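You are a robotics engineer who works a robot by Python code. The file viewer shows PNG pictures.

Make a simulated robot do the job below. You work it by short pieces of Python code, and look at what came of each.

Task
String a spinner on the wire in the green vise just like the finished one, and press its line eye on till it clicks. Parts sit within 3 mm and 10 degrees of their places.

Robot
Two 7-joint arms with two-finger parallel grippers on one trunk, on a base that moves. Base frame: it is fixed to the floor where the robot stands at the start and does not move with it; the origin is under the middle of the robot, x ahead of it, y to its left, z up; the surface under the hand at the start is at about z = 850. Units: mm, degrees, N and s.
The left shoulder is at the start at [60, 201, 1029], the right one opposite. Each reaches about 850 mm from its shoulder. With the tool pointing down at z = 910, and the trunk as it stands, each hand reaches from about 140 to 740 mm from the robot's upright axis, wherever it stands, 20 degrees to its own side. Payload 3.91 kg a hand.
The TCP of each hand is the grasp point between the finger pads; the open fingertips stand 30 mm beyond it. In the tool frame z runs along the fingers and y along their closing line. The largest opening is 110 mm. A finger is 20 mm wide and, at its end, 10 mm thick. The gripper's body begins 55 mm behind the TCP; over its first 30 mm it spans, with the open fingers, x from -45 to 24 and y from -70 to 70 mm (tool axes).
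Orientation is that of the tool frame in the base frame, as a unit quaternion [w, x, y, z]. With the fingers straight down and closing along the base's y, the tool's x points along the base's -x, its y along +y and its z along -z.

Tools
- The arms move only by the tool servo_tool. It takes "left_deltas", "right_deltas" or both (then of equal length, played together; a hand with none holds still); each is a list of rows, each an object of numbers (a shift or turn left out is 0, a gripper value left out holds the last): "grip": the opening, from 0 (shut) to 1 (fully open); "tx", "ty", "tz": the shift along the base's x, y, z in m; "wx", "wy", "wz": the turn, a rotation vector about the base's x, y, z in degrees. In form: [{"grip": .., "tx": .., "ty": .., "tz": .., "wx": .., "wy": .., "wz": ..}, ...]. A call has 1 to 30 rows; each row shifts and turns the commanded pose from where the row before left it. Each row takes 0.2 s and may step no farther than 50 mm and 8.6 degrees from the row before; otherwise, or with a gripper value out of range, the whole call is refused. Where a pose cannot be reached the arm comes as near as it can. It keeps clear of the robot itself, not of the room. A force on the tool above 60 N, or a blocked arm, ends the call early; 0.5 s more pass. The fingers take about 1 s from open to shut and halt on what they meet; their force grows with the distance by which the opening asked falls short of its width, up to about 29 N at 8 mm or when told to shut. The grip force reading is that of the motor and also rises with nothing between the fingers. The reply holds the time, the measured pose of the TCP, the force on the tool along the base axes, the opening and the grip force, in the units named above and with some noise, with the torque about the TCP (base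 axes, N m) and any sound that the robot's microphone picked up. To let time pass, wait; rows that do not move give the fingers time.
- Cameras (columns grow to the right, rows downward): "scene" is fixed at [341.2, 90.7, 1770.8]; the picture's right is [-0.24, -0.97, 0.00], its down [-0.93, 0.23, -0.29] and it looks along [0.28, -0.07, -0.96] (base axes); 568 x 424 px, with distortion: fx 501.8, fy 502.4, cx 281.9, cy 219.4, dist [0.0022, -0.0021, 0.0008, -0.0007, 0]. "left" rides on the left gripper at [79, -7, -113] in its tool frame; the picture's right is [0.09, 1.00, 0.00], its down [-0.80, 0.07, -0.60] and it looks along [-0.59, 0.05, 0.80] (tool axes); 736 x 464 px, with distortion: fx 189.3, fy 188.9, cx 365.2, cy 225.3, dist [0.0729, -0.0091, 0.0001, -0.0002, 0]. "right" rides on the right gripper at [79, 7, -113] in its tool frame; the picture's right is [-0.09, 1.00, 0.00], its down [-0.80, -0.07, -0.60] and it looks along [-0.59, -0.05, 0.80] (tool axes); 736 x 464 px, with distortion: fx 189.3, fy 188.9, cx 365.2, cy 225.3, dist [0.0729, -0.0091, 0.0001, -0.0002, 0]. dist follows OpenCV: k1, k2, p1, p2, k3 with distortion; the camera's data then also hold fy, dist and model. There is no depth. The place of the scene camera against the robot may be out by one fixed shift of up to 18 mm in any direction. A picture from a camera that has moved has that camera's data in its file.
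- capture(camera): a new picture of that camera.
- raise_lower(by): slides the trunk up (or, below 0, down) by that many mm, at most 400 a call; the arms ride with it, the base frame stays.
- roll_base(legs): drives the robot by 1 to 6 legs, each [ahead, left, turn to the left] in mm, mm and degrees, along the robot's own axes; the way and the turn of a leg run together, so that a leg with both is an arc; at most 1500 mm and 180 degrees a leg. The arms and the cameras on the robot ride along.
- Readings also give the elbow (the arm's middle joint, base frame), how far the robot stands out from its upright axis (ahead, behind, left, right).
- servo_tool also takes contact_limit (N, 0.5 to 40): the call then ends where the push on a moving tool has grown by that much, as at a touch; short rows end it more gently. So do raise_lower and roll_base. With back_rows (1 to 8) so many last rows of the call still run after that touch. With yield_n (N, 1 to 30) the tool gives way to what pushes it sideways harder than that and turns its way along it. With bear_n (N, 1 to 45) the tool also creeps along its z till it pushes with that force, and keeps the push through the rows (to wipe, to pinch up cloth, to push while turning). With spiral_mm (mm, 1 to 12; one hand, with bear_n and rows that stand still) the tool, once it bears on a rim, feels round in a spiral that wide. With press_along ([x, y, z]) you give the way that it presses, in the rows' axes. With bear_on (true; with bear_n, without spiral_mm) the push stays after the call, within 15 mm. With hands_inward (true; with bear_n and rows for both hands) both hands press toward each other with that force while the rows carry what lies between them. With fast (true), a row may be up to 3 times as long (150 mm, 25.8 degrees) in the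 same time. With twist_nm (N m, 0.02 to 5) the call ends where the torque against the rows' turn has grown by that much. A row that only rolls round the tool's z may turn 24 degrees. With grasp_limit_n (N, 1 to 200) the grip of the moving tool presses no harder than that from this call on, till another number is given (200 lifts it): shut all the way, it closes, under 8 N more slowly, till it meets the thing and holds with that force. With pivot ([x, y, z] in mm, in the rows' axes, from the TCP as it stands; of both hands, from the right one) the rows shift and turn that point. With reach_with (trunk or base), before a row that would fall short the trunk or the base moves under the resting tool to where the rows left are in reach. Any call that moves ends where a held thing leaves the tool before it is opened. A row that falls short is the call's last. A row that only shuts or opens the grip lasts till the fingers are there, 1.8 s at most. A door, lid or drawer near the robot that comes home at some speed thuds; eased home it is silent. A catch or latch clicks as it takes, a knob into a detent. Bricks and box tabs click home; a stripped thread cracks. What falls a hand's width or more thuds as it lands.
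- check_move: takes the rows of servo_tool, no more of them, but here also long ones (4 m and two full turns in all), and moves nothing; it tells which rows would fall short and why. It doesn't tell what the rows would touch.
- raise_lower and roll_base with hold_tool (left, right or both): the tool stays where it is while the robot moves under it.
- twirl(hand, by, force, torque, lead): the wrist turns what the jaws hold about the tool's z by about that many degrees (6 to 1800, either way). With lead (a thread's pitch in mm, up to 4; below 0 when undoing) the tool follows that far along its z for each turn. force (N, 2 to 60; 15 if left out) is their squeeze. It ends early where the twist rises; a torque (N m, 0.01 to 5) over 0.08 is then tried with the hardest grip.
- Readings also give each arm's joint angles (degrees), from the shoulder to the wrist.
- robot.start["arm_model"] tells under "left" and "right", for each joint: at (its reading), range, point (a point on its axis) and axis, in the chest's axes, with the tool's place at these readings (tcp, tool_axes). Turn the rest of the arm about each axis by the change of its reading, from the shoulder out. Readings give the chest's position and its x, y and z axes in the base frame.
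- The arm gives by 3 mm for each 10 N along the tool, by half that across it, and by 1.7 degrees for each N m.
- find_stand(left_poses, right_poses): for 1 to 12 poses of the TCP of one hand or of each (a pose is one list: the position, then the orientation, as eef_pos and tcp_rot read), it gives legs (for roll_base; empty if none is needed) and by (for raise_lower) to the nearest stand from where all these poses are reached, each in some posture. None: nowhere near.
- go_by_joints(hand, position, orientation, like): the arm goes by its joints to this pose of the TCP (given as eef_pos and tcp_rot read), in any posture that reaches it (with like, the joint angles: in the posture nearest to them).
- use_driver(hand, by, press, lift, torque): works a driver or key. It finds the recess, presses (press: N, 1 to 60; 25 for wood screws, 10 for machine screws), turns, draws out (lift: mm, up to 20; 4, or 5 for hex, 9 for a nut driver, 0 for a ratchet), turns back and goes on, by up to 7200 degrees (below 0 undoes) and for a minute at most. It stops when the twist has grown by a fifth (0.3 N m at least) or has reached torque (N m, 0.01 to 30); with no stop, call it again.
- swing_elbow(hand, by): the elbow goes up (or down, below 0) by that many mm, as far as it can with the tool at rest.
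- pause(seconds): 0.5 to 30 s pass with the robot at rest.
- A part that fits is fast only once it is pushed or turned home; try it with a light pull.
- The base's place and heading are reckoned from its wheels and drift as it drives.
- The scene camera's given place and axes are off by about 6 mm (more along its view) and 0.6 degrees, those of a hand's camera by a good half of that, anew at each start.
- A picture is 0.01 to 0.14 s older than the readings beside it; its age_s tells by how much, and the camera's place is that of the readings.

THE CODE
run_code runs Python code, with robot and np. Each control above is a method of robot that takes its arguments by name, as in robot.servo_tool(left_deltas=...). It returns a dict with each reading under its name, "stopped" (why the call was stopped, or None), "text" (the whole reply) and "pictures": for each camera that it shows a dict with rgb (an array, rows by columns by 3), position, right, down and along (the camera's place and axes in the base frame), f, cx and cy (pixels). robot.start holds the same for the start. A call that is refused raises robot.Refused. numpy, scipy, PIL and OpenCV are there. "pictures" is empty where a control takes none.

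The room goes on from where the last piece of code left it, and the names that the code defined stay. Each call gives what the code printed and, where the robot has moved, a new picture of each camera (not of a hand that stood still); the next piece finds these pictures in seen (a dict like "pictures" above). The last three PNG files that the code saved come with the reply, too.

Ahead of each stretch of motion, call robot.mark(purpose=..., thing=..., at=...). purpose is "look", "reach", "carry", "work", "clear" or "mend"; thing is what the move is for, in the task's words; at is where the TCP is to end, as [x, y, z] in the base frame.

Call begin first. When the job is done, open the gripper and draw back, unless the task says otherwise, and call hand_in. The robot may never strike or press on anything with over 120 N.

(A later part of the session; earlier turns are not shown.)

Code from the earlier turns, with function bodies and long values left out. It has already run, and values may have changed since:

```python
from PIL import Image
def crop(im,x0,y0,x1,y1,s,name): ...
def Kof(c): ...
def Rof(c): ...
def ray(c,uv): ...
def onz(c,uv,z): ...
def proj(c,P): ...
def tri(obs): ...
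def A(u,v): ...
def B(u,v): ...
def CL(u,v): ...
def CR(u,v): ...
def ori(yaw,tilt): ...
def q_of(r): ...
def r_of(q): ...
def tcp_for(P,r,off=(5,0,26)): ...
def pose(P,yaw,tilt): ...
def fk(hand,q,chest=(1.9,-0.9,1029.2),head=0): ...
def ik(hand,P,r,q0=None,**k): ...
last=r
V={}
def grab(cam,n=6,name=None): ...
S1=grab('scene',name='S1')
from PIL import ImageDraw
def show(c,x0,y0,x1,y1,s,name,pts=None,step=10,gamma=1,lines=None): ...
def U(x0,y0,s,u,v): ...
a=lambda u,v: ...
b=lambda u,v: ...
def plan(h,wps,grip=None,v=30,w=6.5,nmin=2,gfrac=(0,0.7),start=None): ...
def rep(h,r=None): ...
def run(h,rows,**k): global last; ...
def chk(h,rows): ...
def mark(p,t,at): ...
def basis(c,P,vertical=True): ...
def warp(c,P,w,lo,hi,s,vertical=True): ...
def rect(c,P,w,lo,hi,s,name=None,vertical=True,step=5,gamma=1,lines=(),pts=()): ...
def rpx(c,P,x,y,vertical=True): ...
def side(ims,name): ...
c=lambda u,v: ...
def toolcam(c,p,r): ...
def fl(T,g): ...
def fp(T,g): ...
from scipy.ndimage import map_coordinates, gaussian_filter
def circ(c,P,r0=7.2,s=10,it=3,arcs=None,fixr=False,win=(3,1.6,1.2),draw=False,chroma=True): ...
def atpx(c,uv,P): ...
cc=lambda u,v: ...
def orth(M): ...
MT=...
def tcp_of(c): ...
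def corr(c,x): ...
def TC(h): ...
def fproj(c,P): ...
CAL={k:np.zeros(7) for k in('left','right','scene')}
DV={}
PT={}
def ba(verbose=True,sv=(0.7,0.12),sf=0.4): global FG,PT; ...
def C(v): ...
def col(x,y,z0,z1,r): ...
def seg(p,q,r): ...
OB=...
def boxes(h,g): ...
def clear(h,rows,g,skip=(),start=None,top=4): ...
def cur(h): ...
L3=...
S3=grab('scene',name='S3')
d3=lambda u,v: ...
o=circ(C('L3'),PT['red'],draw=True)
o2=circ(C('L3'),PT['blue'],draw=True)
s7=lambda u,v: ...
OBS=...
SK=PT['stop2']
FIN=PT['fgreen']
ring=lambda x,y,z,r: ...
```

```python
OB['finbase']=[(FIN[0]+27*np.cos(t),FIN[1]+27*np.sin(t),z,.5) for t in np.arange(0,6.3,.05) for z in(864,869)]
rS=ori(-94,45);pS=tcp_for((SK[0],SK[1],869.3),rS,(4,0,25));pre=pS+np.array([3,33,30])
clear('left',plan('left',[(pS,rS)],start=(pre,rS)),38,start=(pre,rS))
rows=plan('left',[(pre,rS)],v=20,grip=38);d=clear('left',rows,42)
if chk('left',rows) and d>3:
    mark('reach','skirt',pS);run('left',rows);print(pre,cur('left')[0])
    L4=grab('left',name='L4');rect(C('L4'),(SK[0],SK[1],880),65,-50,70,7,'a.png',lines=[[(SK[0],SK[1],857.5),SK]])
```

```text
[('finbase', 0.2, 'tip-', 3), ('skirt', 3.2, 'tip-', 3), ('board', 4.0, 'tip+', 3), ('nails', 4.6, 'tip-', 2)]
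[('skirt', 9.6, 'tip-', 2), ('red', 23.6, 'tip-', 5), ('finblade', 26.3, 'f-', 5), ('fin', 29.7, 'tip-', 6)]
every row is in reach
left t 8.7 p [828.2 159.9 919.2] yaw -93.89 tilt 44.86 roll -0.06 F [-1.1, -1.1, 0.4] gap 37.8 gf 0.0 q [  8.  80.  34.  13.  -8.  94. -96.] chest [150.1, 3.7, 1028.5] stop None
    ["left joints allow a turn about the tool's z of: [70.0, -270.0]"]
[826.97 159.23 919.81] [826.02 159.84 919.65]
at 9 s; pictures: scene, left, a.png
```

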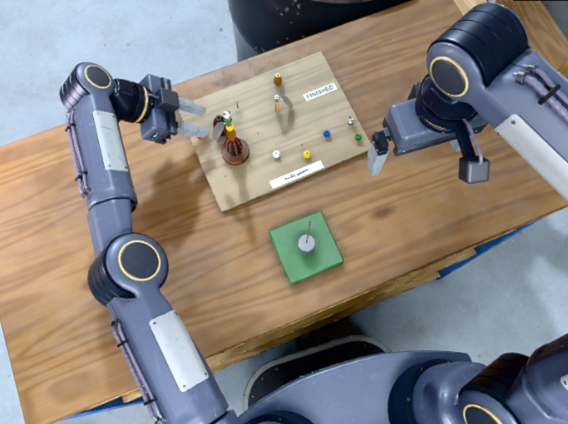

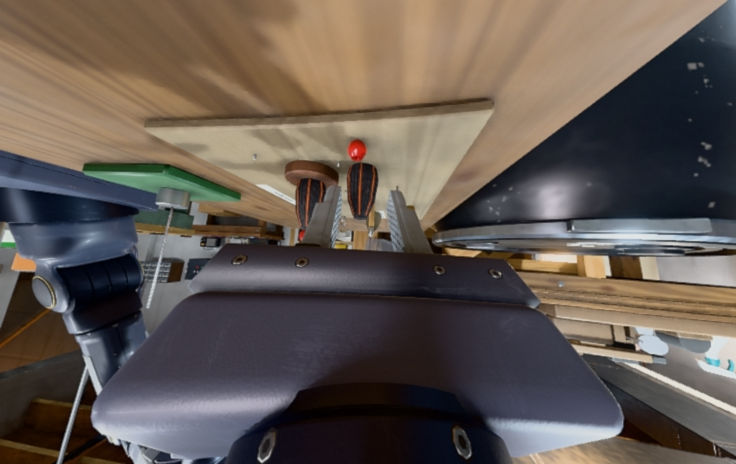

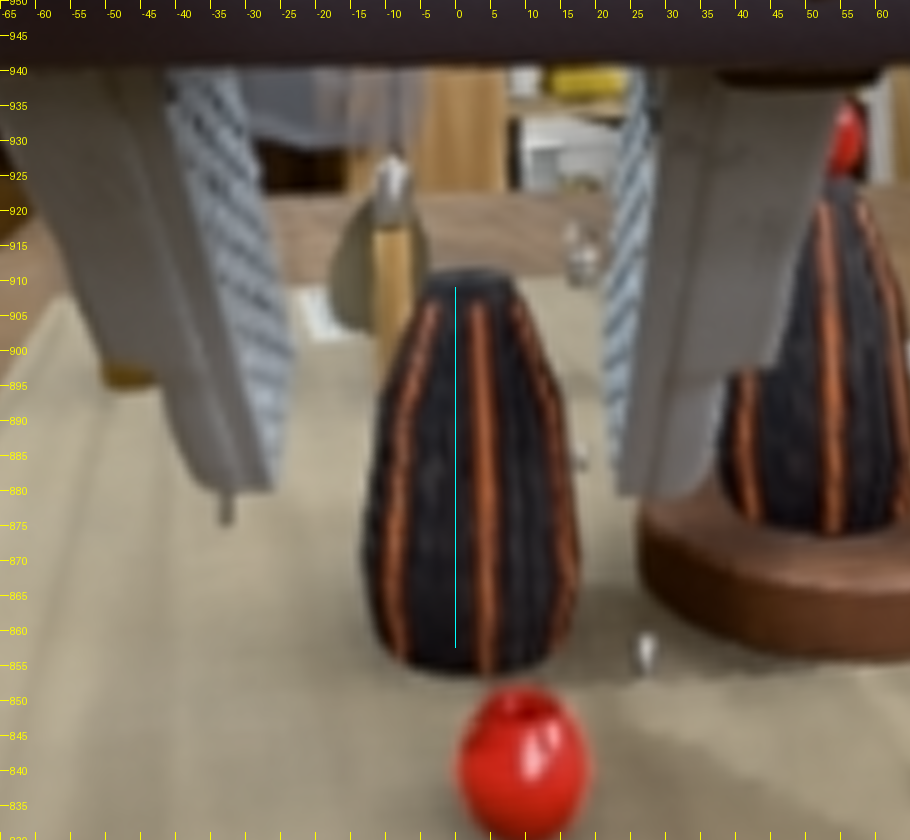

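```python
def sheet(v,names,name='a.png',w=8,s=14,per=6):
    cv_=C(v);ims=[];keep={}
    for n in names:
        P=PT[n];k=max(1,np.linalg.norm(P-cv_['position'])/250);uv=proj(cv_,P)[0]
        if not(3<uv[0]<733 and 3<uv[1]<461): continue
        im=rect(cv_,P,w,-w,w,s,vertical=False,step=2,pts=[P]);ImageDraw.Draw(im).text((2*w*s-45,2*w*s-22),n,fill=(0,255,255));ims.append(im);keep[n]=P.copy()
    W_=2*w*s+4;o=Image.new('RGB',(W_*min(per,len(ims)),W_*(-(-len(ims)//per))))
    for i,im in enumerate(ims): o.paste(im,(i%per*W_,i//per*W_))
    o.save(name)
    global SH;SH=(v,cv_,keep,w,s,per)
def addpx(**k):
    v,cv_,keep,w,s,per=SH;W_=2*w*s+4
    for n,t in k.items():
        i=list(keep).index(n);x=(t[0]-i%per*W_)/s-w;y=w-(t[1]-i//per*W_)/s
        OBS.append((v,n,rpx(cv_,keep[n],x,y,False),t[2] if len(t)>2 else .4))
sheet('L4',['c1','c4','n1','n2','wbase','wtip','red','stop2','pinb','v4'])
```

```text
at 9 s; pictures: a.png
```

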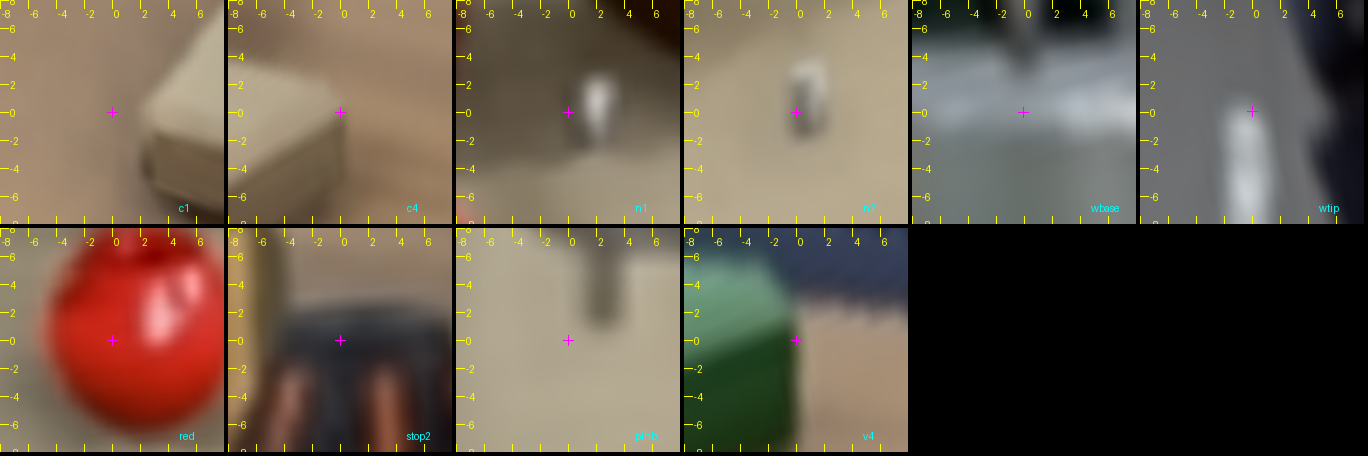

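```python
addpx(c1=(140,122),c4=(345,108),n1=(598,88),n2=(809,72),wbase=(1022,72),wtip=(1244,104),stop2=(371,324,.3),pinb=(601,328),v4=(797,312,.6))
o=circ(C('L4'),PT['red']);print(o['xy'],o['r']);OBS.append(('L4','red',o['uv'],.2))
ba(1,sv=(1.2,0.2))
def true_tcp(v): return tcp_of(corr(V[v],DV.get(v,np.zeros(6))))
pt,rt=true_tcp('L4');print(pt,tcp_of(L4)[0],(rt*rS.inv()).as_rotvec(degrees=True))
```

```text
[2.4 1. ] 7.046677628202834
cost 40.261169992754006 142 g [  9.72  29.86   0.85 857.15 865.86]
left [-1.01  2.    3.39  0.15  0.46  0.11 -0.13] +- [0.48 0.48 0.92 0.14 0.16 0.1  0.28]
right [ 0.94  0.88  8.5  -0.08  0.52 -0.03  0.  ] +- [0.74 0.64 0.95 0.21 0.24 0.13 0.36]
scene [-9.72  0.45 -7.55 -0.06 -0.35  0.27 -0.06] +- [3.5  3.4  4.61 0.21 0.21 0.15 0.38]
L0 [ 0.96  0.33 -1.31 -0.18 -0.27  0.36] {}
L1 [-0.53  0.27  0.62 -0.01  0.01  0.16] {'n2': [-0.3, 0.7]}
L2 [-0.98 -0.06 -0.23  0.03 -0.16  0.07] {'c1': [0.4, -0.7]}
L3 [-0.91 -0.7  -1.43  0.05  0.23 -0.18] {}
L4 [ 1.03 -0.15 -0.48  0.07 -0.09  0.11] {}
R0 [-1.52 -0.95 -3.46 -0.11  0.02 -0.07] {}
R1 [-0.12  0.61  0.19 -0.03  0.08  0.09] {}
S1 [-0.  0. -0. -0. -0.  0.] {'c1': [-0.9, -0.1], 'v4': [-0.8, -0.3]}
[[0.2, 0.0], [0.3, -0.1], [0.1, 0.0], [-0.1, 0.0], [-0.3, 0.4], [-0.1, -0.2], [-0.0, -0.8], [-0.0, 0.0], [0.3, 0.1], [0.0, -0.3], [-0.2, 0.5]]
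blue [758.59 -89.77 865.79] [0.98 1.17 1.03]
btop [901.02 -25.06 883.56] [1.2  1.31 1.21]
c1 [897.56 190.23 856.98] [1.12 0.98 1.06]
c2 [ 951.3  -131.98  857.2 ] [1.6  1.77 1.08]
c3 [ 709.94 -172.71  857.18] [1.29 1.46 1.08]
c4 [654.13 149.07 856.99] [0.97 0.89 1.04]
fgreen [767.35  95.88 995.68] [0.96 1.25 1.01]
green [ 735.67 -148.68  865.71] [1.08 1.29 1.05]
n1 [798.2  124.08 863.22] [0.83 0.93 1.06]
n2 [722.14 125.95 862.92] [0.84 0.92 1.06]
n3 [731.26  72.33 862.95] [0.81 0.97 1.12]
n4 [796.54  42.86 862.64] [0.92 1.13 1.17]
n5 [749.44 -36.2  862.67] [0.92 1.2  1.19]
pinb [863.28  68.67 857.41] [1.   1.1  1.07]
pint [863.72  69.17 887.26] [1.08 1.17 1.19]
red [817.54 156.3  865.75] [0.84 0.85 1.  ]
stop [864.82 141.65 907.74] [1.39 1.02 1.43]
stop2 [821.51 111.65 909.65] [0.84 1.03 0.95]
v3 [502.64 -50.   864.61] [1.09 1.19 1.81]
v4 [486.47  55.71 862.03] [1.05 1.04 1.33]
wbase [546.11   9.52 888.74] [0.94 1.   1.21]
white [740.42  18.06 865.92] [0.84 0.99 1.03]
wtip [ 546.54    9.15 1028.02] [0.87 0.93 1.05]
yellow [724.89 -39.56 866.12] [0.9  1.05 1.02]
[826.82 160.36 919.35] [826.02 159.84 919.65] [ 0.16 -0.07  0.1 ]
at 9 s; pictures: none, as the robot has not moved
```

```python
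SK=PT['stop2'].copy();FIN=PT['fgreen'].copy()
OB['finbase']=[(FIN[0]+27*np.cos(t),FIN[1]+27*np.sin(t),z,.5) for t in np.arange(0,6.3,.05) for z in(864,869)]
OB['skirt']=[(x,y,z,0.2) for z,rr in((858,13),(870,15.5),(892,12.5),(907,6)) for x,y,_ in ring(SK[0],SK[1],z,rr)]
OB['nails']=[tuple(PT['n%d'%i]-[0,0,1])+(1.2,) for i in range(1,6)]
pS=tcp_for((SK[0]+0.8,SK[1],870.5),rS,(4,0,25))
rows=plan('left',[(pS+[0.5,12,16],rS),(pS,rS)],v=12,start=(pt,rt));d=clear('left',rows,38.5,start=(pt,rt))
mark('reach','skirt',pS);run('left',rows,contact_limit=3);print(pS,cur('left')[0])
L5=grab('left',name='L5');DV['L5']=DV['L4'];rect(C('L5'),(SK[0],SK[1],880),65,-50,50,7,'a.png',lines=[[(SK[0],SK[1],857.5),SK]])
sheet('L5',['c1','c4','n2','wbase','wtip','red','stop2','pinb','v4'],'b.png')
```

```text
[('finbase', 0.6, 'tip-', 5), ('skirt', 2.8, 'tip-', 5), ('board', 5.6, 'tip-', 5), ('nails', 6.2, 'tip-', 5)]
left t 11.0 p [823.6 125.5 891.7] yaw -93.67 tilt 44.85 roll 0.03 F [0.0, 0.1, -0.1] gap 37.7 gf 0.0 q [  8.  79.  33.  23.  -8.  85. -94.] chest [150.0, 3.7, 1028.5] stop None
    ["left joints allow a turn about the tool's z of: [80.0, -270.0]"]
[823.34 126.46 891.01] [823.9  126.66 892.43]
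at 11 s; pictures: scene, left, a.png, b.png
```

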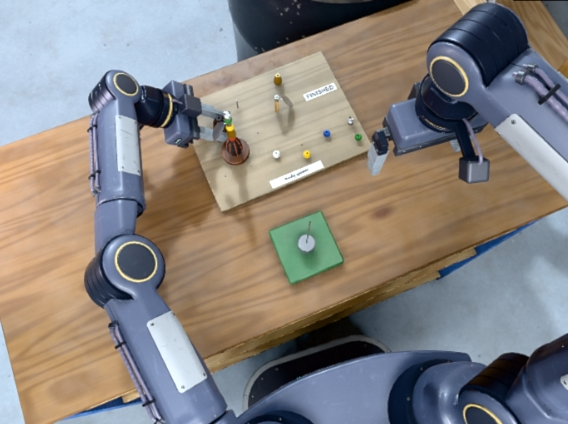

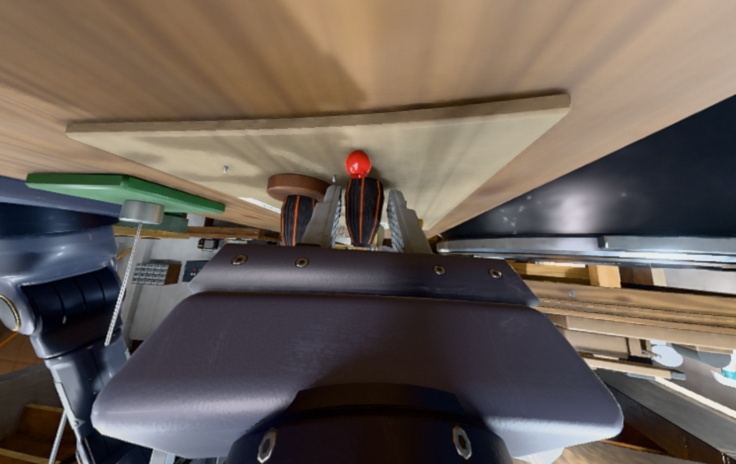

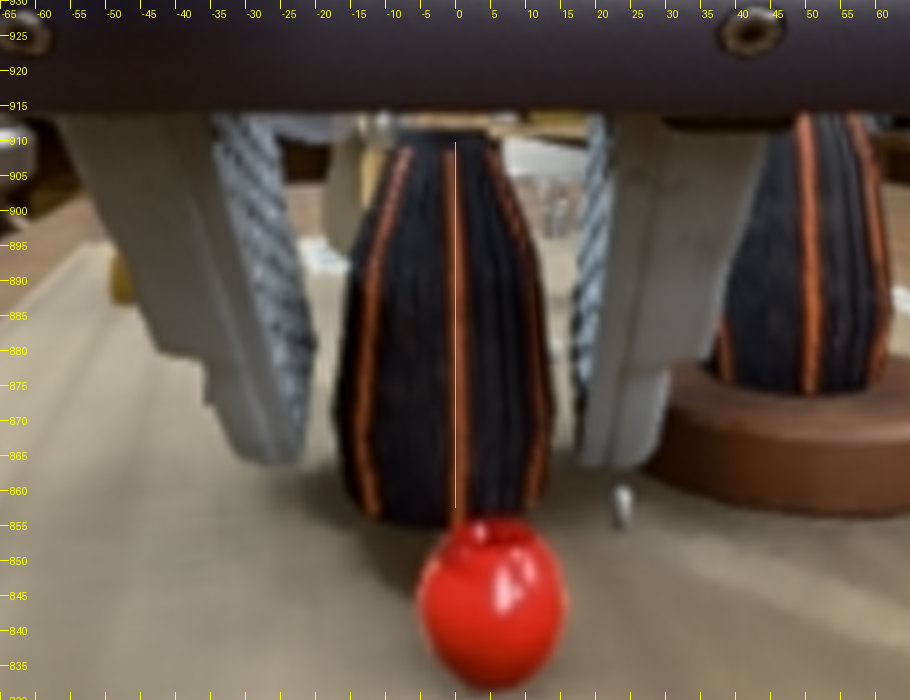

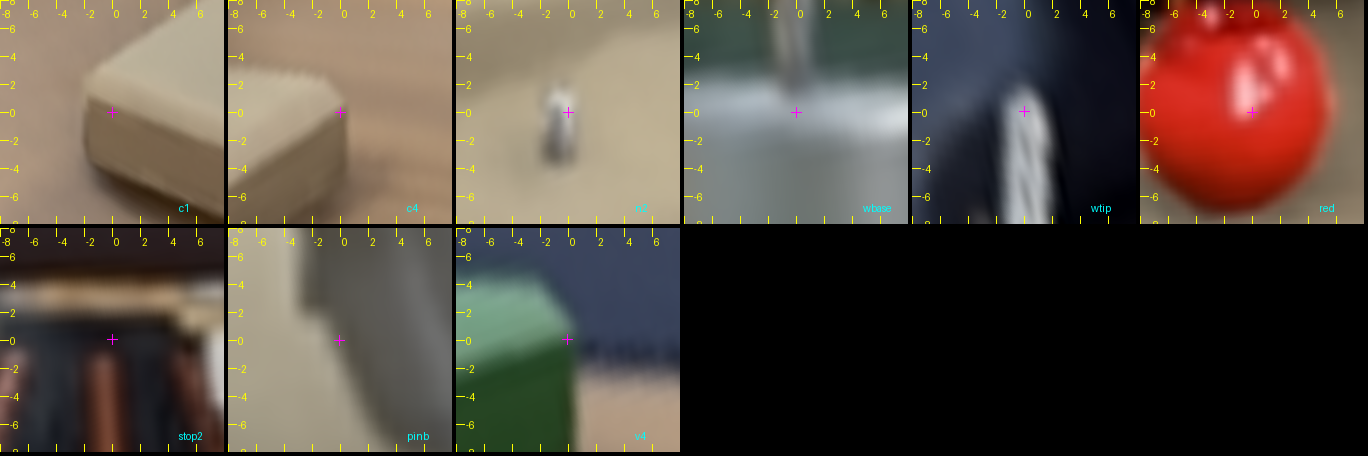

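```python
addpx(c1=(86,92,.8),c4=(346,105,.8),n2=(559,94),wbase=(793,97),wtip=(1025,86))
o=circ(C('L5'),PT['red']);OBS.append(('L5','red',o['uv'],.2))
OBS.append(('L5','n1',rpx(C('L5'),(SK[0],SK[1],880),623/7-65,50-491/7),.4))
OBS.append(('L5','stop2',rpx(C('L5'),(SK[0],SK[1],880),444/7-65,50-131/7),.5))
mark('reach','skirt',pS);run('left',[dict(grip=0)],grasp_limit_n=12)
L6=grab('left',name='L6');c6=dict(C('L5'),img=L6['img']);rect(c6,(SK[0],SK[1],880),65,-50,50,7,'a.png',lines=[[(SK[0],SK[1],857.5),SK]])
W=PT['wtip'].copy()
for yaw in(-50,-60,-70):
  q=last['left_joint angles']
  for z in(1055,905):
    rr=ori(yaw,45);q,e=ik('left',tcp_for((W[0],W[1],z),rr,(4,0,25)),rr,q,chest=last['chest position'],head=2.85);print(yaw,z,np.round(q),round(e,1))
def obs_pose(h,az,dist,z,yaw,tilt):
    rr=ori(yaw,tilt);cp=np.array([W[0]+dist*np.cos(np.radians(az)),W[1]+dist*np.sin(np.radians(az)),z]);return cp-rr.apply(MT[h][0]),rr
def camat(h,p,rr):
    t=dict(TC(h));t['position']=p+rr.apply(MT[h][0]);t['right'],t['down'],t['along']=(rr.as_matrix()@MT[h][1]).T;return corr(t,CAL[h])
for az,dist,z,yaw,tilt in[(235,160,1000,8,52),(240,160,1000,13,52),(245,155,1005,18,48),(240,160,1005,13,45)]:
    p,rr=obs_pose('right',az,dist,z,yaw,tilt);q,e=ik('right',p,rr,last['right_joint angles'],chest=last['chest position'],head=2.85)
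    print(p,np.round(q),round(e,1),proj(camat('right',p,rr),[W+[0,0,40],W,PT['wbase']]).round().tolist());rows=plan('right',[(p,rr)]);chk('right',rows);clear('right',rows,30)
```

```text
left t 12.1 p [822.6 125.7 890.3] yaw -93.62 tilt 44.94 roll -0.26 F [-0.3, -0.5, 0.4] gap 32.0 gf 11.2 q [  8.  79.  33.  23.  -8.  86. -94.] chest [150.0, 3.7, 1028.5] stop None
    ['left_mean force: [0.18, 0.12, 0.11]', 'right_mean force: [0.22, -0.04, 0.11]', "left joints allow a turn about the tool's z of: [80.0, -270.0]"]
-50 1055 [ -6.   6.  28. 121.  -6.  22. -21.] 0.0
-50 905 [-11.  27.  12. 133.  -7. -10. -30.] 0.0
-60 1055 [  3.   9.  32. 118.   9.  28. -45.] 0.0
-60 905 [  8.  31.  30. 130.   1.  -1. -53.] 0.0
-70 1055 [  8.  12.  36. 114.  15.  36. -60.] 0.0
-70 905 [ 15.  33.  35. 125.   8.   9. -71.] 0.0
[ 591.81 -109.42  992.87] [  11.   13.   34.  137. -119.   35.  114.] 0.0 [[648.0, 363.0], [634.0, 272.0], [613.0, -31.0]]
every row is in reach
[('wire', 53.1, 'body', 10), ('board', 109.0, 'cam', 10), ('vise', 122.7, 'f+', 10), ('green', 154.4, 'tip-', 10)]
[ 601.97 -105.02  992.87] [  24.   16.   45.  135. -121.   33.  108.] 0.0 [[648.0, 363.0], [634.0, 272.0], [613.0, -31.0]]
every row is in reach
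[('wire', 53.1, 'body', 10), ('board', 109.0, 'cam', 10), ('vise', 122.7, 'f+', 10), ('green', 146.1, 'tip-', 10)]
[613.03 -95.48 988.3 ] [  19.   17.   39.  131. -112.   25.   95.] 0.0 [[667.0, 383.0], [642.0, 281.0], [593.0, -11.0]]
every row is in reach
[('wire', 48.5, 'body', 9), ('board', 103.6, 'tip+', 9), ('vise', 117.4, 'f+', 9), ('green', 136.5, 'tip-', 9)]
[ 600.12 -105.45  981.17] [   7.   14.   26.  132. -105.   26.   95.] 0.0 [[682.0, 399.0], [649.0, 293.0], [582.0, 21.0]]
every row is in reach
[('wire', 51.9, 'body', 9), ('board', 95.7, 'tip+', 9), ('vise', 113.9, 'f+', 9), ('green', 140.5, 'tip-', 9)]
at 12 s; pictures: scene, left, a.png
```

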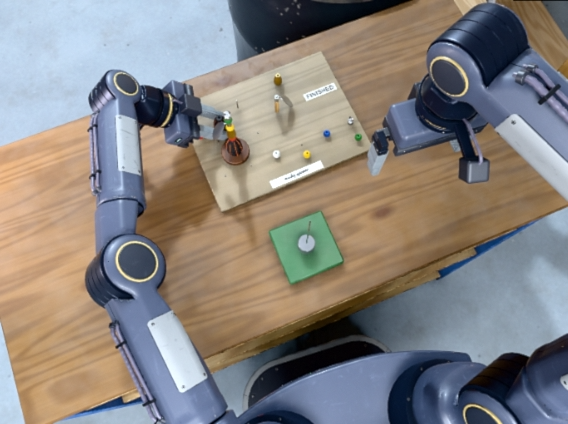

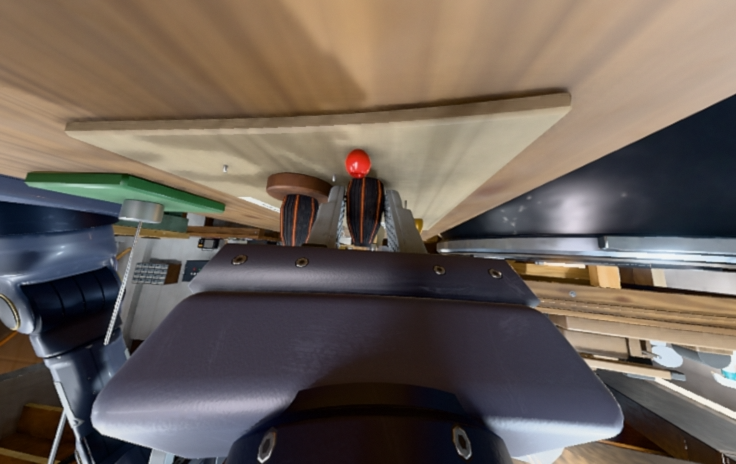

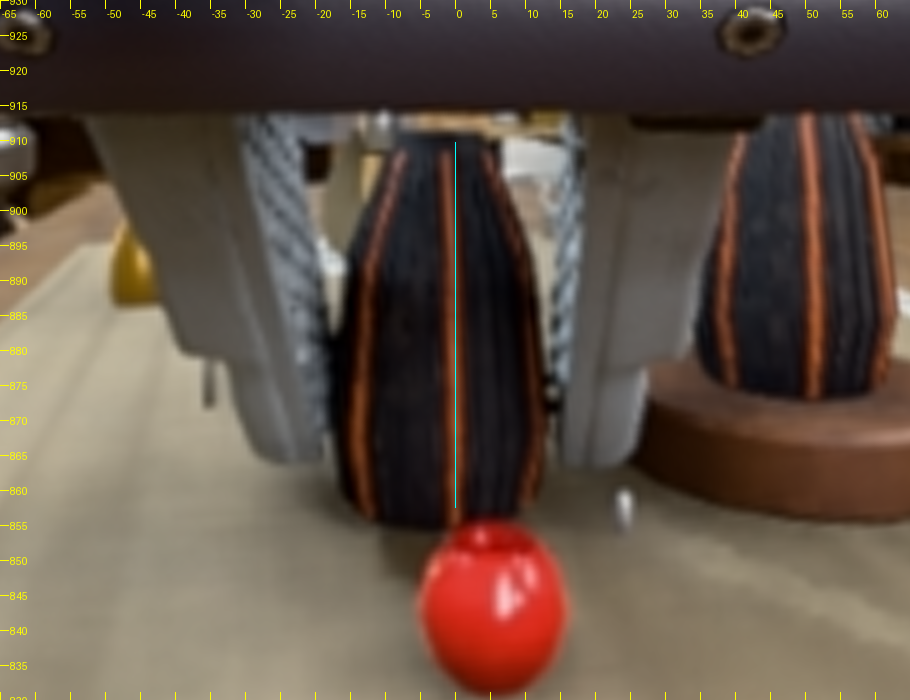

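```python
ba(0,sv=(1.0,0.17));W=PT['wtip'].copy();print(W,PT['wbase'],PT['stop2'],true_tcp('L5')[0],pS)
CMD={'left':(true_tcp('L5')[0],rS),'right':true_tcp('R1')}
def go(h,wps,purpose,thing,grip=None,v=30,w=6.5,g=None,skip=(),dmin=2,gfrac=(0,1),dry=False,nmin=2,at=None,**k):
    rows=plan(h,wps,grip=grip,v=v,w=w,start=CMD[h],gfrac=gfrac,nmin=nmin)
    d=clear(h,rows,g or grip or last[h+'_finger_gap'],skip=skip,start=CMD[h])
    ok=chk(h,rows)
    if dry or not ok or d<dmin: print('NOT RUN',len(rows));return False
    mark(purpose,thing,wps[-1][0] if at is None else at);run(h,rows,**k)
    if last['stopped'] is None: CMD[h]=(np.array(wps[-1][0],float),wps[-1][1])
    else:
        pc,rc=cur(h);CMD[h]=((pc+np.array(last[h+'_eef_pos']))/2,rc)
    return last['stopped'] is None
off=rS.inv().apply(np.array([PT['stop2'][0],PT['stop2'][1],FG[3]])-CMD['left'][0]);off[1]=0;print(off)
rW=ori(-65,45)
wp=lambda P,rr:(tcp_for(P,rr,off),rr)
del OB['skirt']
go('left',[wp((825,115,880),rS),wp((826,160,935),ori(-92,45)),wp((770,200,1010),ori(-84,45)),wp((640,120,1058),ori(-72,45)),wp(W+[8,12,28],rW),wp(W+[0,0,8],rW)],'carry','skirt',v=26,dmin=0.5)
L7=grab('left',name='L7');rect(C('L7'),W,45,-35,70,8,'a.png',lines=[[PT['wbase'],W]])
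```

```text
cost 45.69430632490199 158 g [  9.72  29.84   0.88 857.54 866.26]
left [-1.06  2.09  3.34  0.18  0.48  0.14 -0.13] +- [0.43 0.44 0.86 0.12 0.14 0.09 0.27]
right [ 0.79  0.81  8.44 -0.12  0.57 -0.01 -0.01] +- [0.69 0.61 0.93 0.2  0.22 0.13 0.36]
scene [-9.75  0.36 -7.59 -0.05 -0.36  0.27 -0.05] +- [3.39 3.33 4.49 0.2  0.2  0.14 0.38]
[ 546.72    9.28 1028.3 ] [546.41   9.61 888.99] [821.64 111.89 910.19] [823.22 126.2  891.08] [823.34 126.46 891.01]
[13.54  0.   33.89]
[('finbase', 4.7, 'tip-', 0), ('board', 8.2, 'tip-', 0), ('nails', 8.4, 'tip-', 0), ('finblade', 11.5, 'body', 0)]
every row is in reach
left t 16.9 p [ 541.    22.3 1070.1] yaw -65.10 tilt 44.88 roll -0.22 F [0.2, 0.0, 0.3] gap 32.0 gf 11.1 q [ 15.  12.  45. 116.   7.  31. -49.] chest [148.9, 4.2, 1028.2] stop None
    ["left joints allow a turn about the tool's z of: [180.0, -240.0]"]
at 17 s; pictures: scene, left, a.png
```

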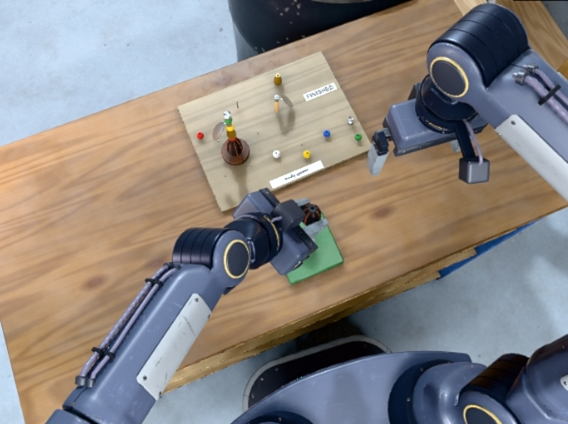

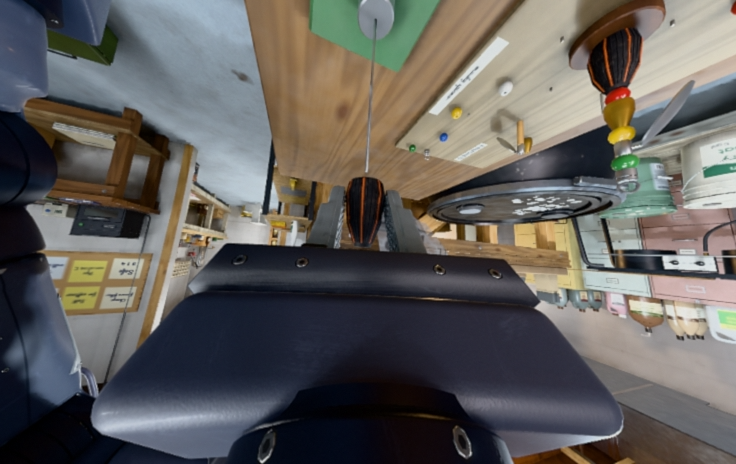

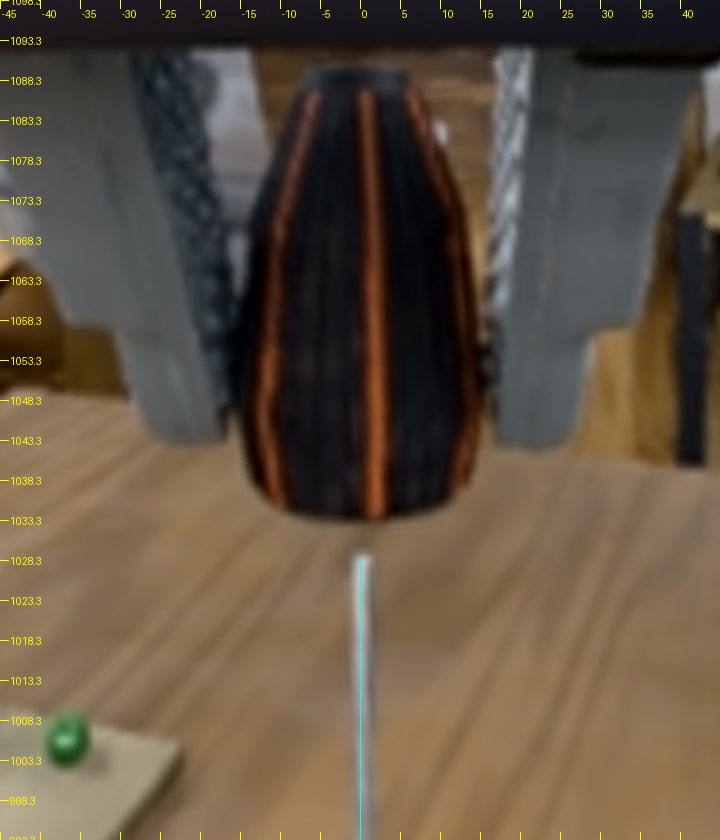

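```python
pO,rO=obs_pose('right',233,168,1002,7,48);print(pO,proj(camat('right',pO,rO),[W+[0,0,60],W+[0,0,20],W,PT['wbase']]).round().tolist())
go('right',[(pO+[0,-14,80],ori(5,30)),(pO,rO)],'look','wire tip and skirt',grip=28,v=30)
R2=grab('right',name='R2');L8=grab('left',name='L8')
side([rect(C('R2'),W,35,-25,70,8,lines=[[PT['wbase'],W]]),rect(C('L8'),W,35,-25,70,8,lines=[[PT['wbase'],W]])],'a.png')
```

```text
[ 582.02 -114.89  985.3 ] [[663.0, 423.0], [639.0, 326.0], [629.0, 282.0], [585.0, 19.0]]
[('wire', 56.9, 'body', 9), ('board', 100.3, 'tip-', 9), ('vise', 119.2, 'f+', 9), ('green', 157.1, 'tip-', 9)]
every row is in reach
right t 19.7 p [ 583.2 -115.   982.9] yaw 7.09 tilt 47.63 roll -0.12 F [-0.5, -0.4, -0.4] gap 28.3 gf 0.0 q [ -14.   10.    6.  136. -111.   28.  110.] chest [148.7, 4.2, 1028.2] stop None
    ["right joints allow a turn about the tool's z of: [60.0, -340.0]"]
at 20 s; pictures: scene, right, a.png
```

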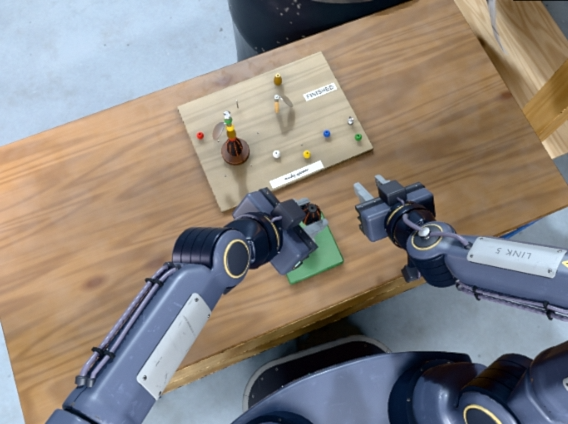

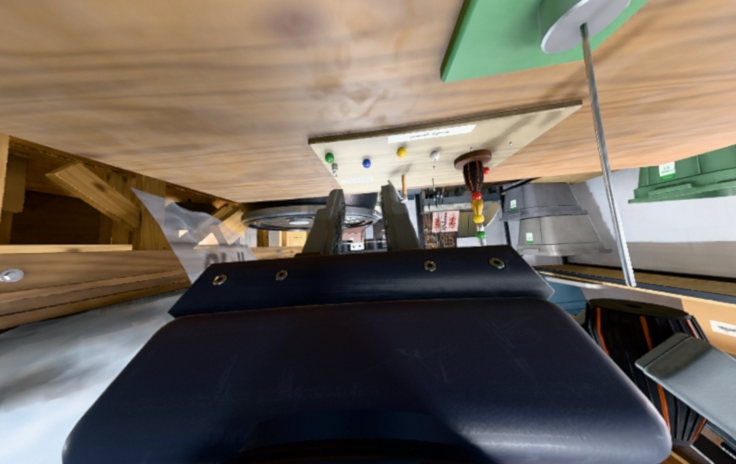

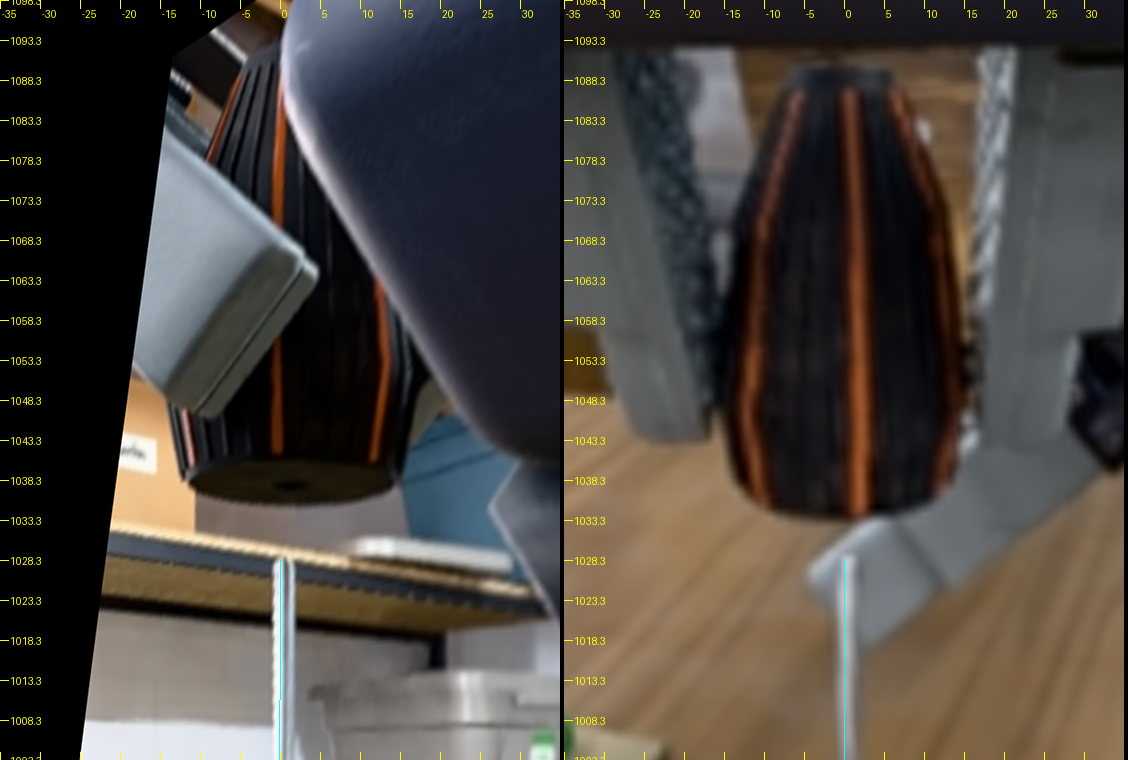

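```python
def edges(c,P,z0,z1,x0,x1,s=20):
    """strongest vertical edge between x0..x1 (mm) in the straightened view, rows z0..z1 above P"""
    w=max(abs(x0),abs(x1))+1;im,xs,ys=warp(c,P,w,z0,z1,s);pr=np.clip(im,0,255).mean(0)
    g=np.linalg.norm(gaussian_filter(np.gradient(pr,axis=0),(3,0)),axis=1)*((xs>x0)&(xs<x1));i=g.argmax();wv=np.clip(g-.6*g[i],0,None)*(abs(xs-xs[i])<1)
    return float((xs*wv).sum()/wv.sum())
def wire_x(c,z0=-8,z1=-2,x=0):
    a_,b_=edges(c,W,z0,z1,x-2.6,x-.2),edges(c,W,z0,z1,x+.2,x+2.6);return (a_+b_)/2,b_-a_
for v in('R2','L8'):
    print(v,[np.round(wire_x(C(v),z-6,z,0.4),2).tolist() for z in(-2,-10,-30,-60,-90,-120)])
print([ (round(edges(C('L7'),W,z,z+2,-18,-4),2),round(edges(C('L7'),W,z,z+2,4,16),2)) for z in(8,10,12,36,44,52)])
side([rect(C('R2'),W,18,-8,22,18,gamma=.5,step=2),rect(C('L7'),W,18,-8,22,18,gamma=.7,step=2)],'a.png')
nm=['green','blue','yellow','white','red','fgreen','n1','n2','n3','n4','n5','wbase','wtip','c3','c4','btop']
sheet('R2',nm,'b.png');SH_R2=SH;sheet('L7',nm,'c.png');SH_L7=SH
```

```text
R2 [[0.45, 2.58], [0.4, 2.47], [0.6, 0.99], [0.74, 2.08], [0.52, 1.93], [0.6, 2.3]]
L8 [[0.2, 1.73], [0.29, 1.62], [0.49, 1.53], [0.25, 1.43], [0.89, 2.29], [0.86, 2.87]]
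[(-13.08, 11.57), (-13.88, 14.07), (-14.41, 14.57), (-14.08, 14.08), (-13.0, 12.79), (-11.7, 9.66)]
at 20 s; pictures: a.png, b.png, c.png
```

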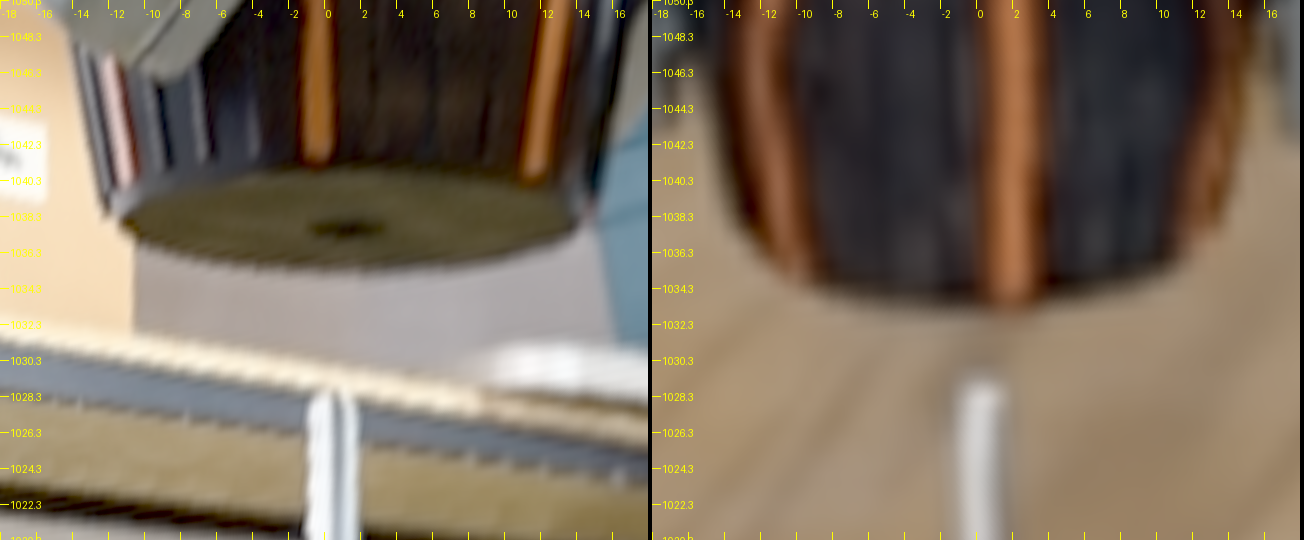

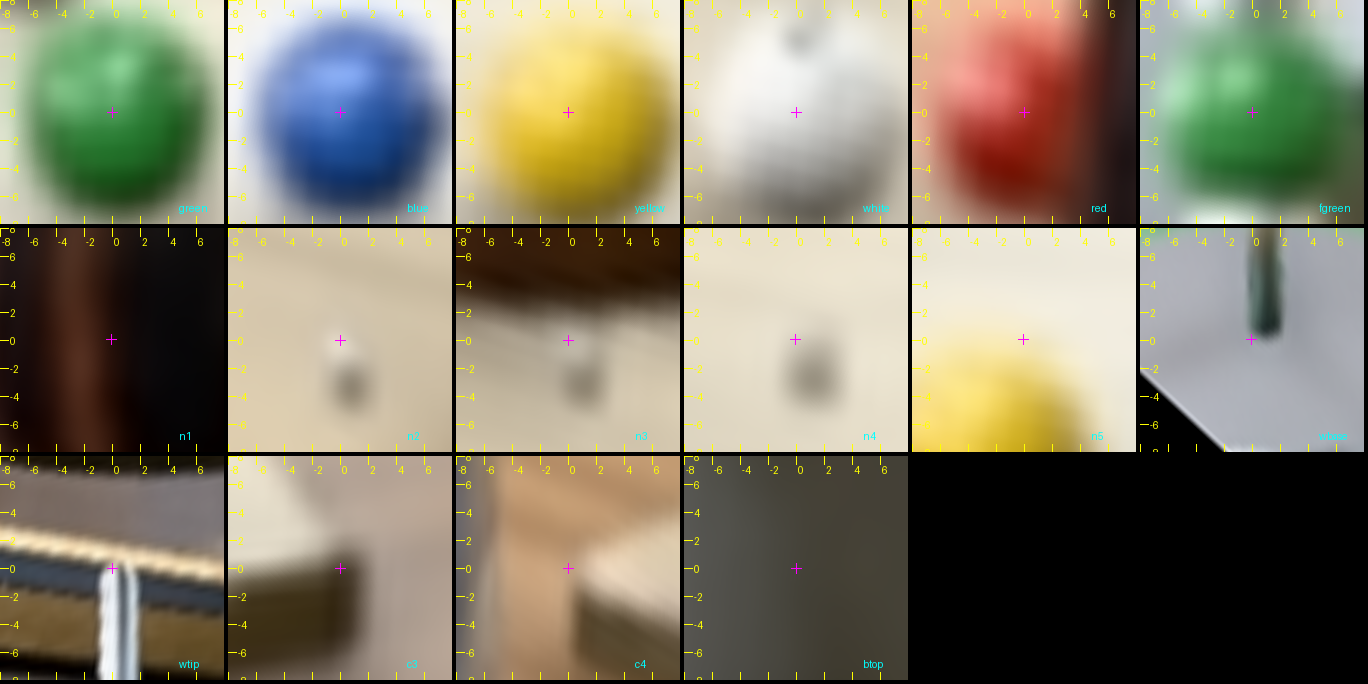

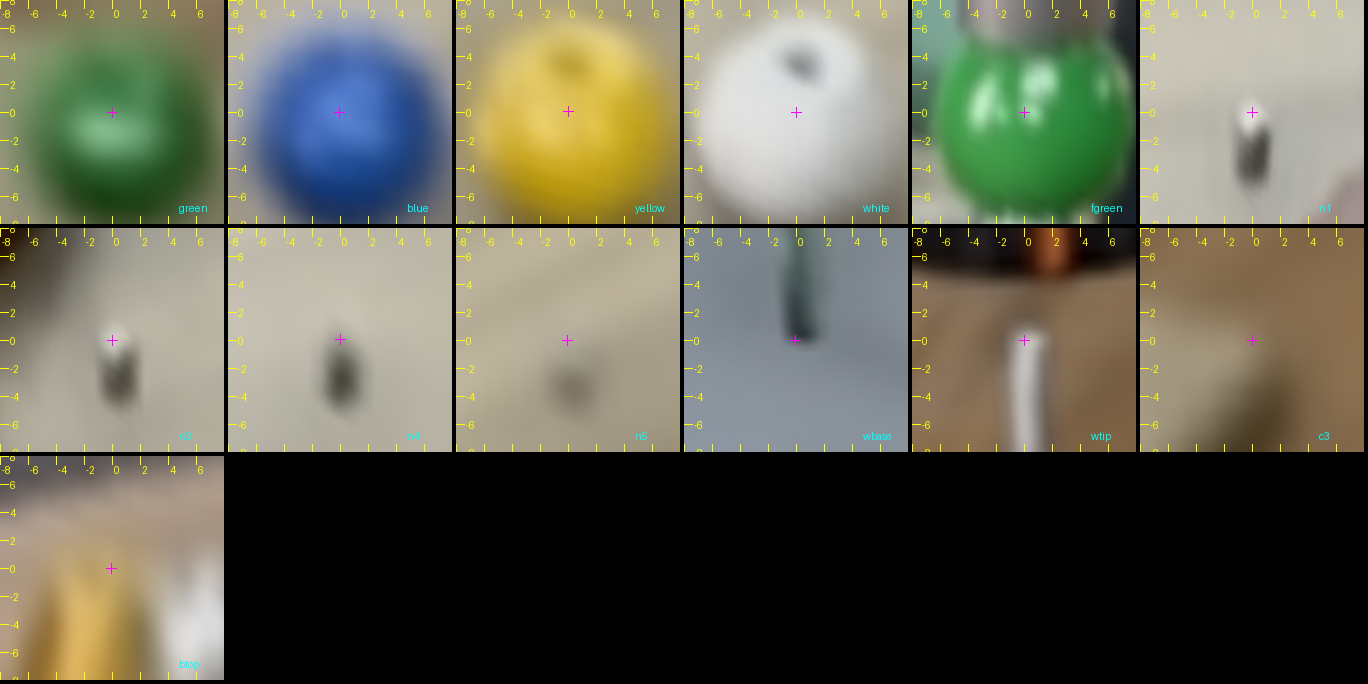

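```python
SH=SH_R2;addpx(wbase=(1266,328,.4),wtip=(118,562,.3),n2=(346,343,.5),n3=(580,340,.5),c3=(358,558,.6),c4=(575,574,.6))
SH=SH_L7;addpx(n1=(1253,113),n3=(117,341),n4=(341,342),wbase=(801,332),wtip=(1027,333,.3),c3=(1258,346,.7),btop=(98,565,.6))
for v,ns in(('R2',['green','blue','yellow','fgreen']),('L7',['green','blue','yellow','white','fgreen'])):
    for n in ns: OBS.append((v,n,circ(C(v),PT[n])['uv'],.25))
def solve_xy(cs,offs):
    A_=np.array([basis(c_,W)[0][:2] for c_ in cs]);return np.r_[np.linalg.solve(A_,offs),0]
e=solve_xy([C('R2'),C('L7')],[0.83,-0.17]);print(e)
go('left',[(CMD['left'][0]-e-[0,0,7],rW)],'carry','skirt',v=4,dmin=0)
R3=grab('right',name='R3');L9=grab('left',name='L9')
cR=dict(C('R2'),img=R3['img'],rgb=R3['rgb'])
def own(h,v): return dict(camat(h,*CMD[h]),img=V[v]['img'],rgb=V[v]['rgb'])
cL=own('left','L9')
print(wire_x(cR,x=.4),wire_x(cL,-12,-6),[ (round(edges(cL,W,z,z+2,-18,-4),2),round(edges(cL,W,z,z+2,4,17),2)) for z in(3,5,29,37)])
side([rect(cR,W,18,-12,18,18,gamma=.5,step=2),rect(cL,W,18,-12,18,18,gamma=.7,step=2)],'a.png')
```

```text
[ 0.54 -0.67  0.  ]
[('wire', 15.3, 'tip+', 3), ('vise', 144.3, 'tip+', 3), ('board', 177.0, 'tip+', 3), ('fin', 189.9, 'body', 3)]
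every row is in reach
left t 20.9 p [ 540.1   23.1 1063. ] yaw -65.10 tilt 44.88 roll -0.22 F [0.3, -0.7, -0.7] gap 32.0 gf 10.6 q [ 15.  13.  44. 117.   7.  29. -49.] chest [148.8, 4.2, 1028.2] stop None
    ["left joints allow a turn about the tool's z of: [180.0, -240.0]"]
(0.5322120987605963, 0.8599927142752177) (0.03747888513129058, 0.6206642588405524) [(-13.94, 14.78), (-14.25, 15.06), (-13.78, 14.44), (-12.46, 12.94)]
at 21 s; pictures: scene, left, a.png
```

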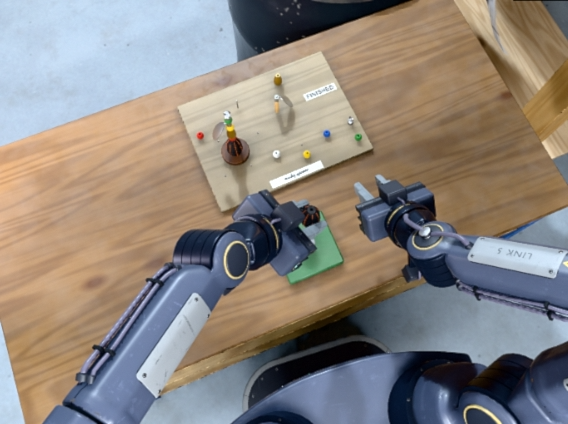

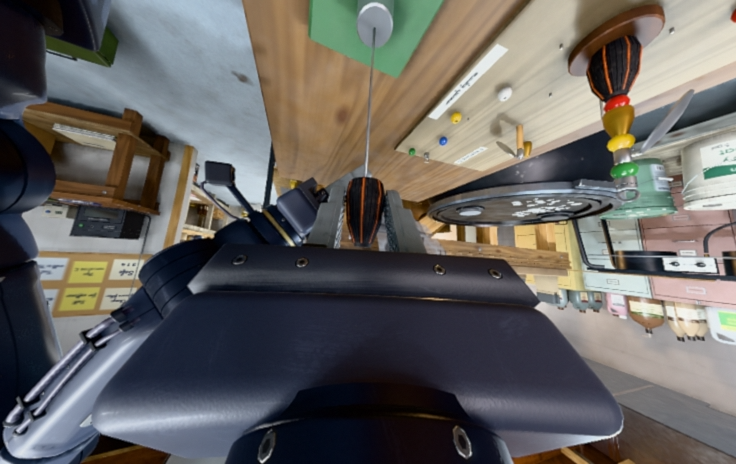

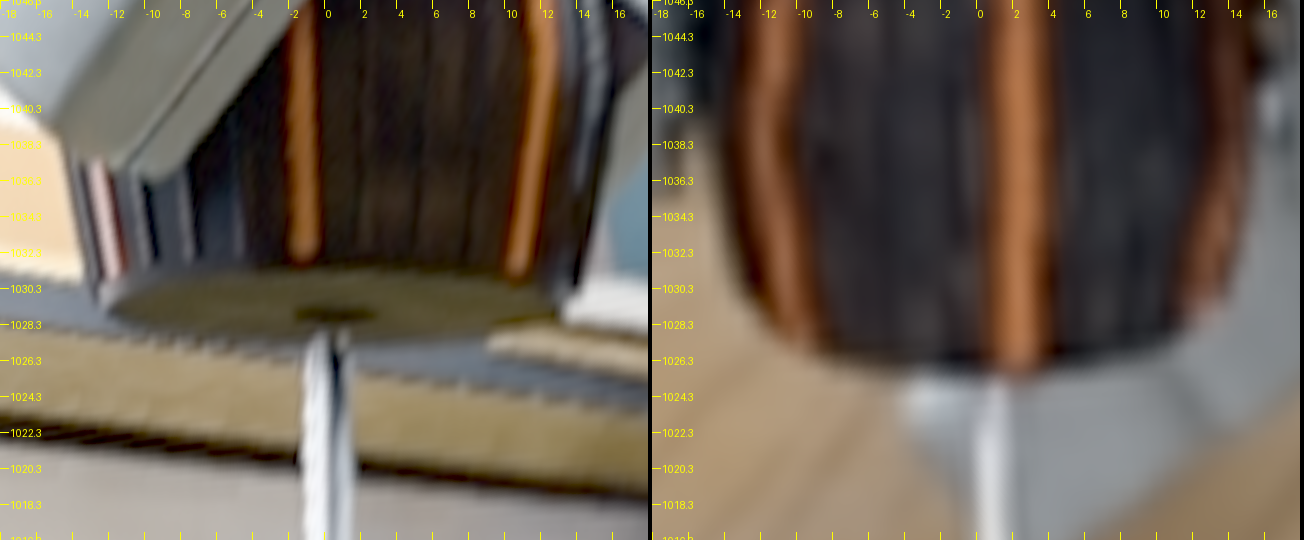

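```python
def steps(h,ds,purpose,thing,**k):
    ds=np.array(ds,float);end=CMD[h][0]+ds.sum(0);mark(purpose,thing,end)
    run(h,[dict(tx=float(d[0]/1e3),ty=float(d[1]/1e3),tz=float(d[2]/1e3)) for d in ds],**k)
    if last['stopped'] is None: CMD[h]=(end,CMD[h][1])
    else: CMD[h]=(np.r_[end[:2],(cur(h)[0][2]+last[h+'_eef_pos'][2])/2],CMD[h][1])
    return last['stopped'] is None
def two(w=18,lo=-12,hi=18,s=18,gamma=.6,name='a.png',P=None,step=2,n=6):
    global cR,cL
    grab('right',n,name='Rn');grab('left',n,name='Ln');cR=own('right','Rn');cL=own('left','Ln');P=W if P is None else P
    side([rect(cR,P,w,lo,hi,s,gamma=gamma,step=step),rect(cL,P,w,lo,hi,s,gamma=gamma,step=step)],name)
e=solve_xy([cR,cL],[0.4,-0.5]);print(e)
steps('left',[-e,(0,0,-1),(0,0,-1.5),(0,0,-2),(0,0,-3)]+[(0,0,-4.5)]*3,'carry','skirt',contact_limit=3)
two(30,-45,45,8,step=5)
```

```text
[0.53 0.06 0.  ]
left t 22.9 p [ 539.8   23.3 1043.2] yaw -65.12 tilt 44.86 roll -0.11 F [0.4, -1.1, -0.4] gap 32.0 gf 10.4 q [ 15.  15.  44. 120.   6.  26. -50.] chest [148.8, 4.1, 1028.2] stop None
    ["left joints allow a turn about the tool's z of: [180.0, -250.0]"]
at 23 s; pictures: scene, left, a.png
```

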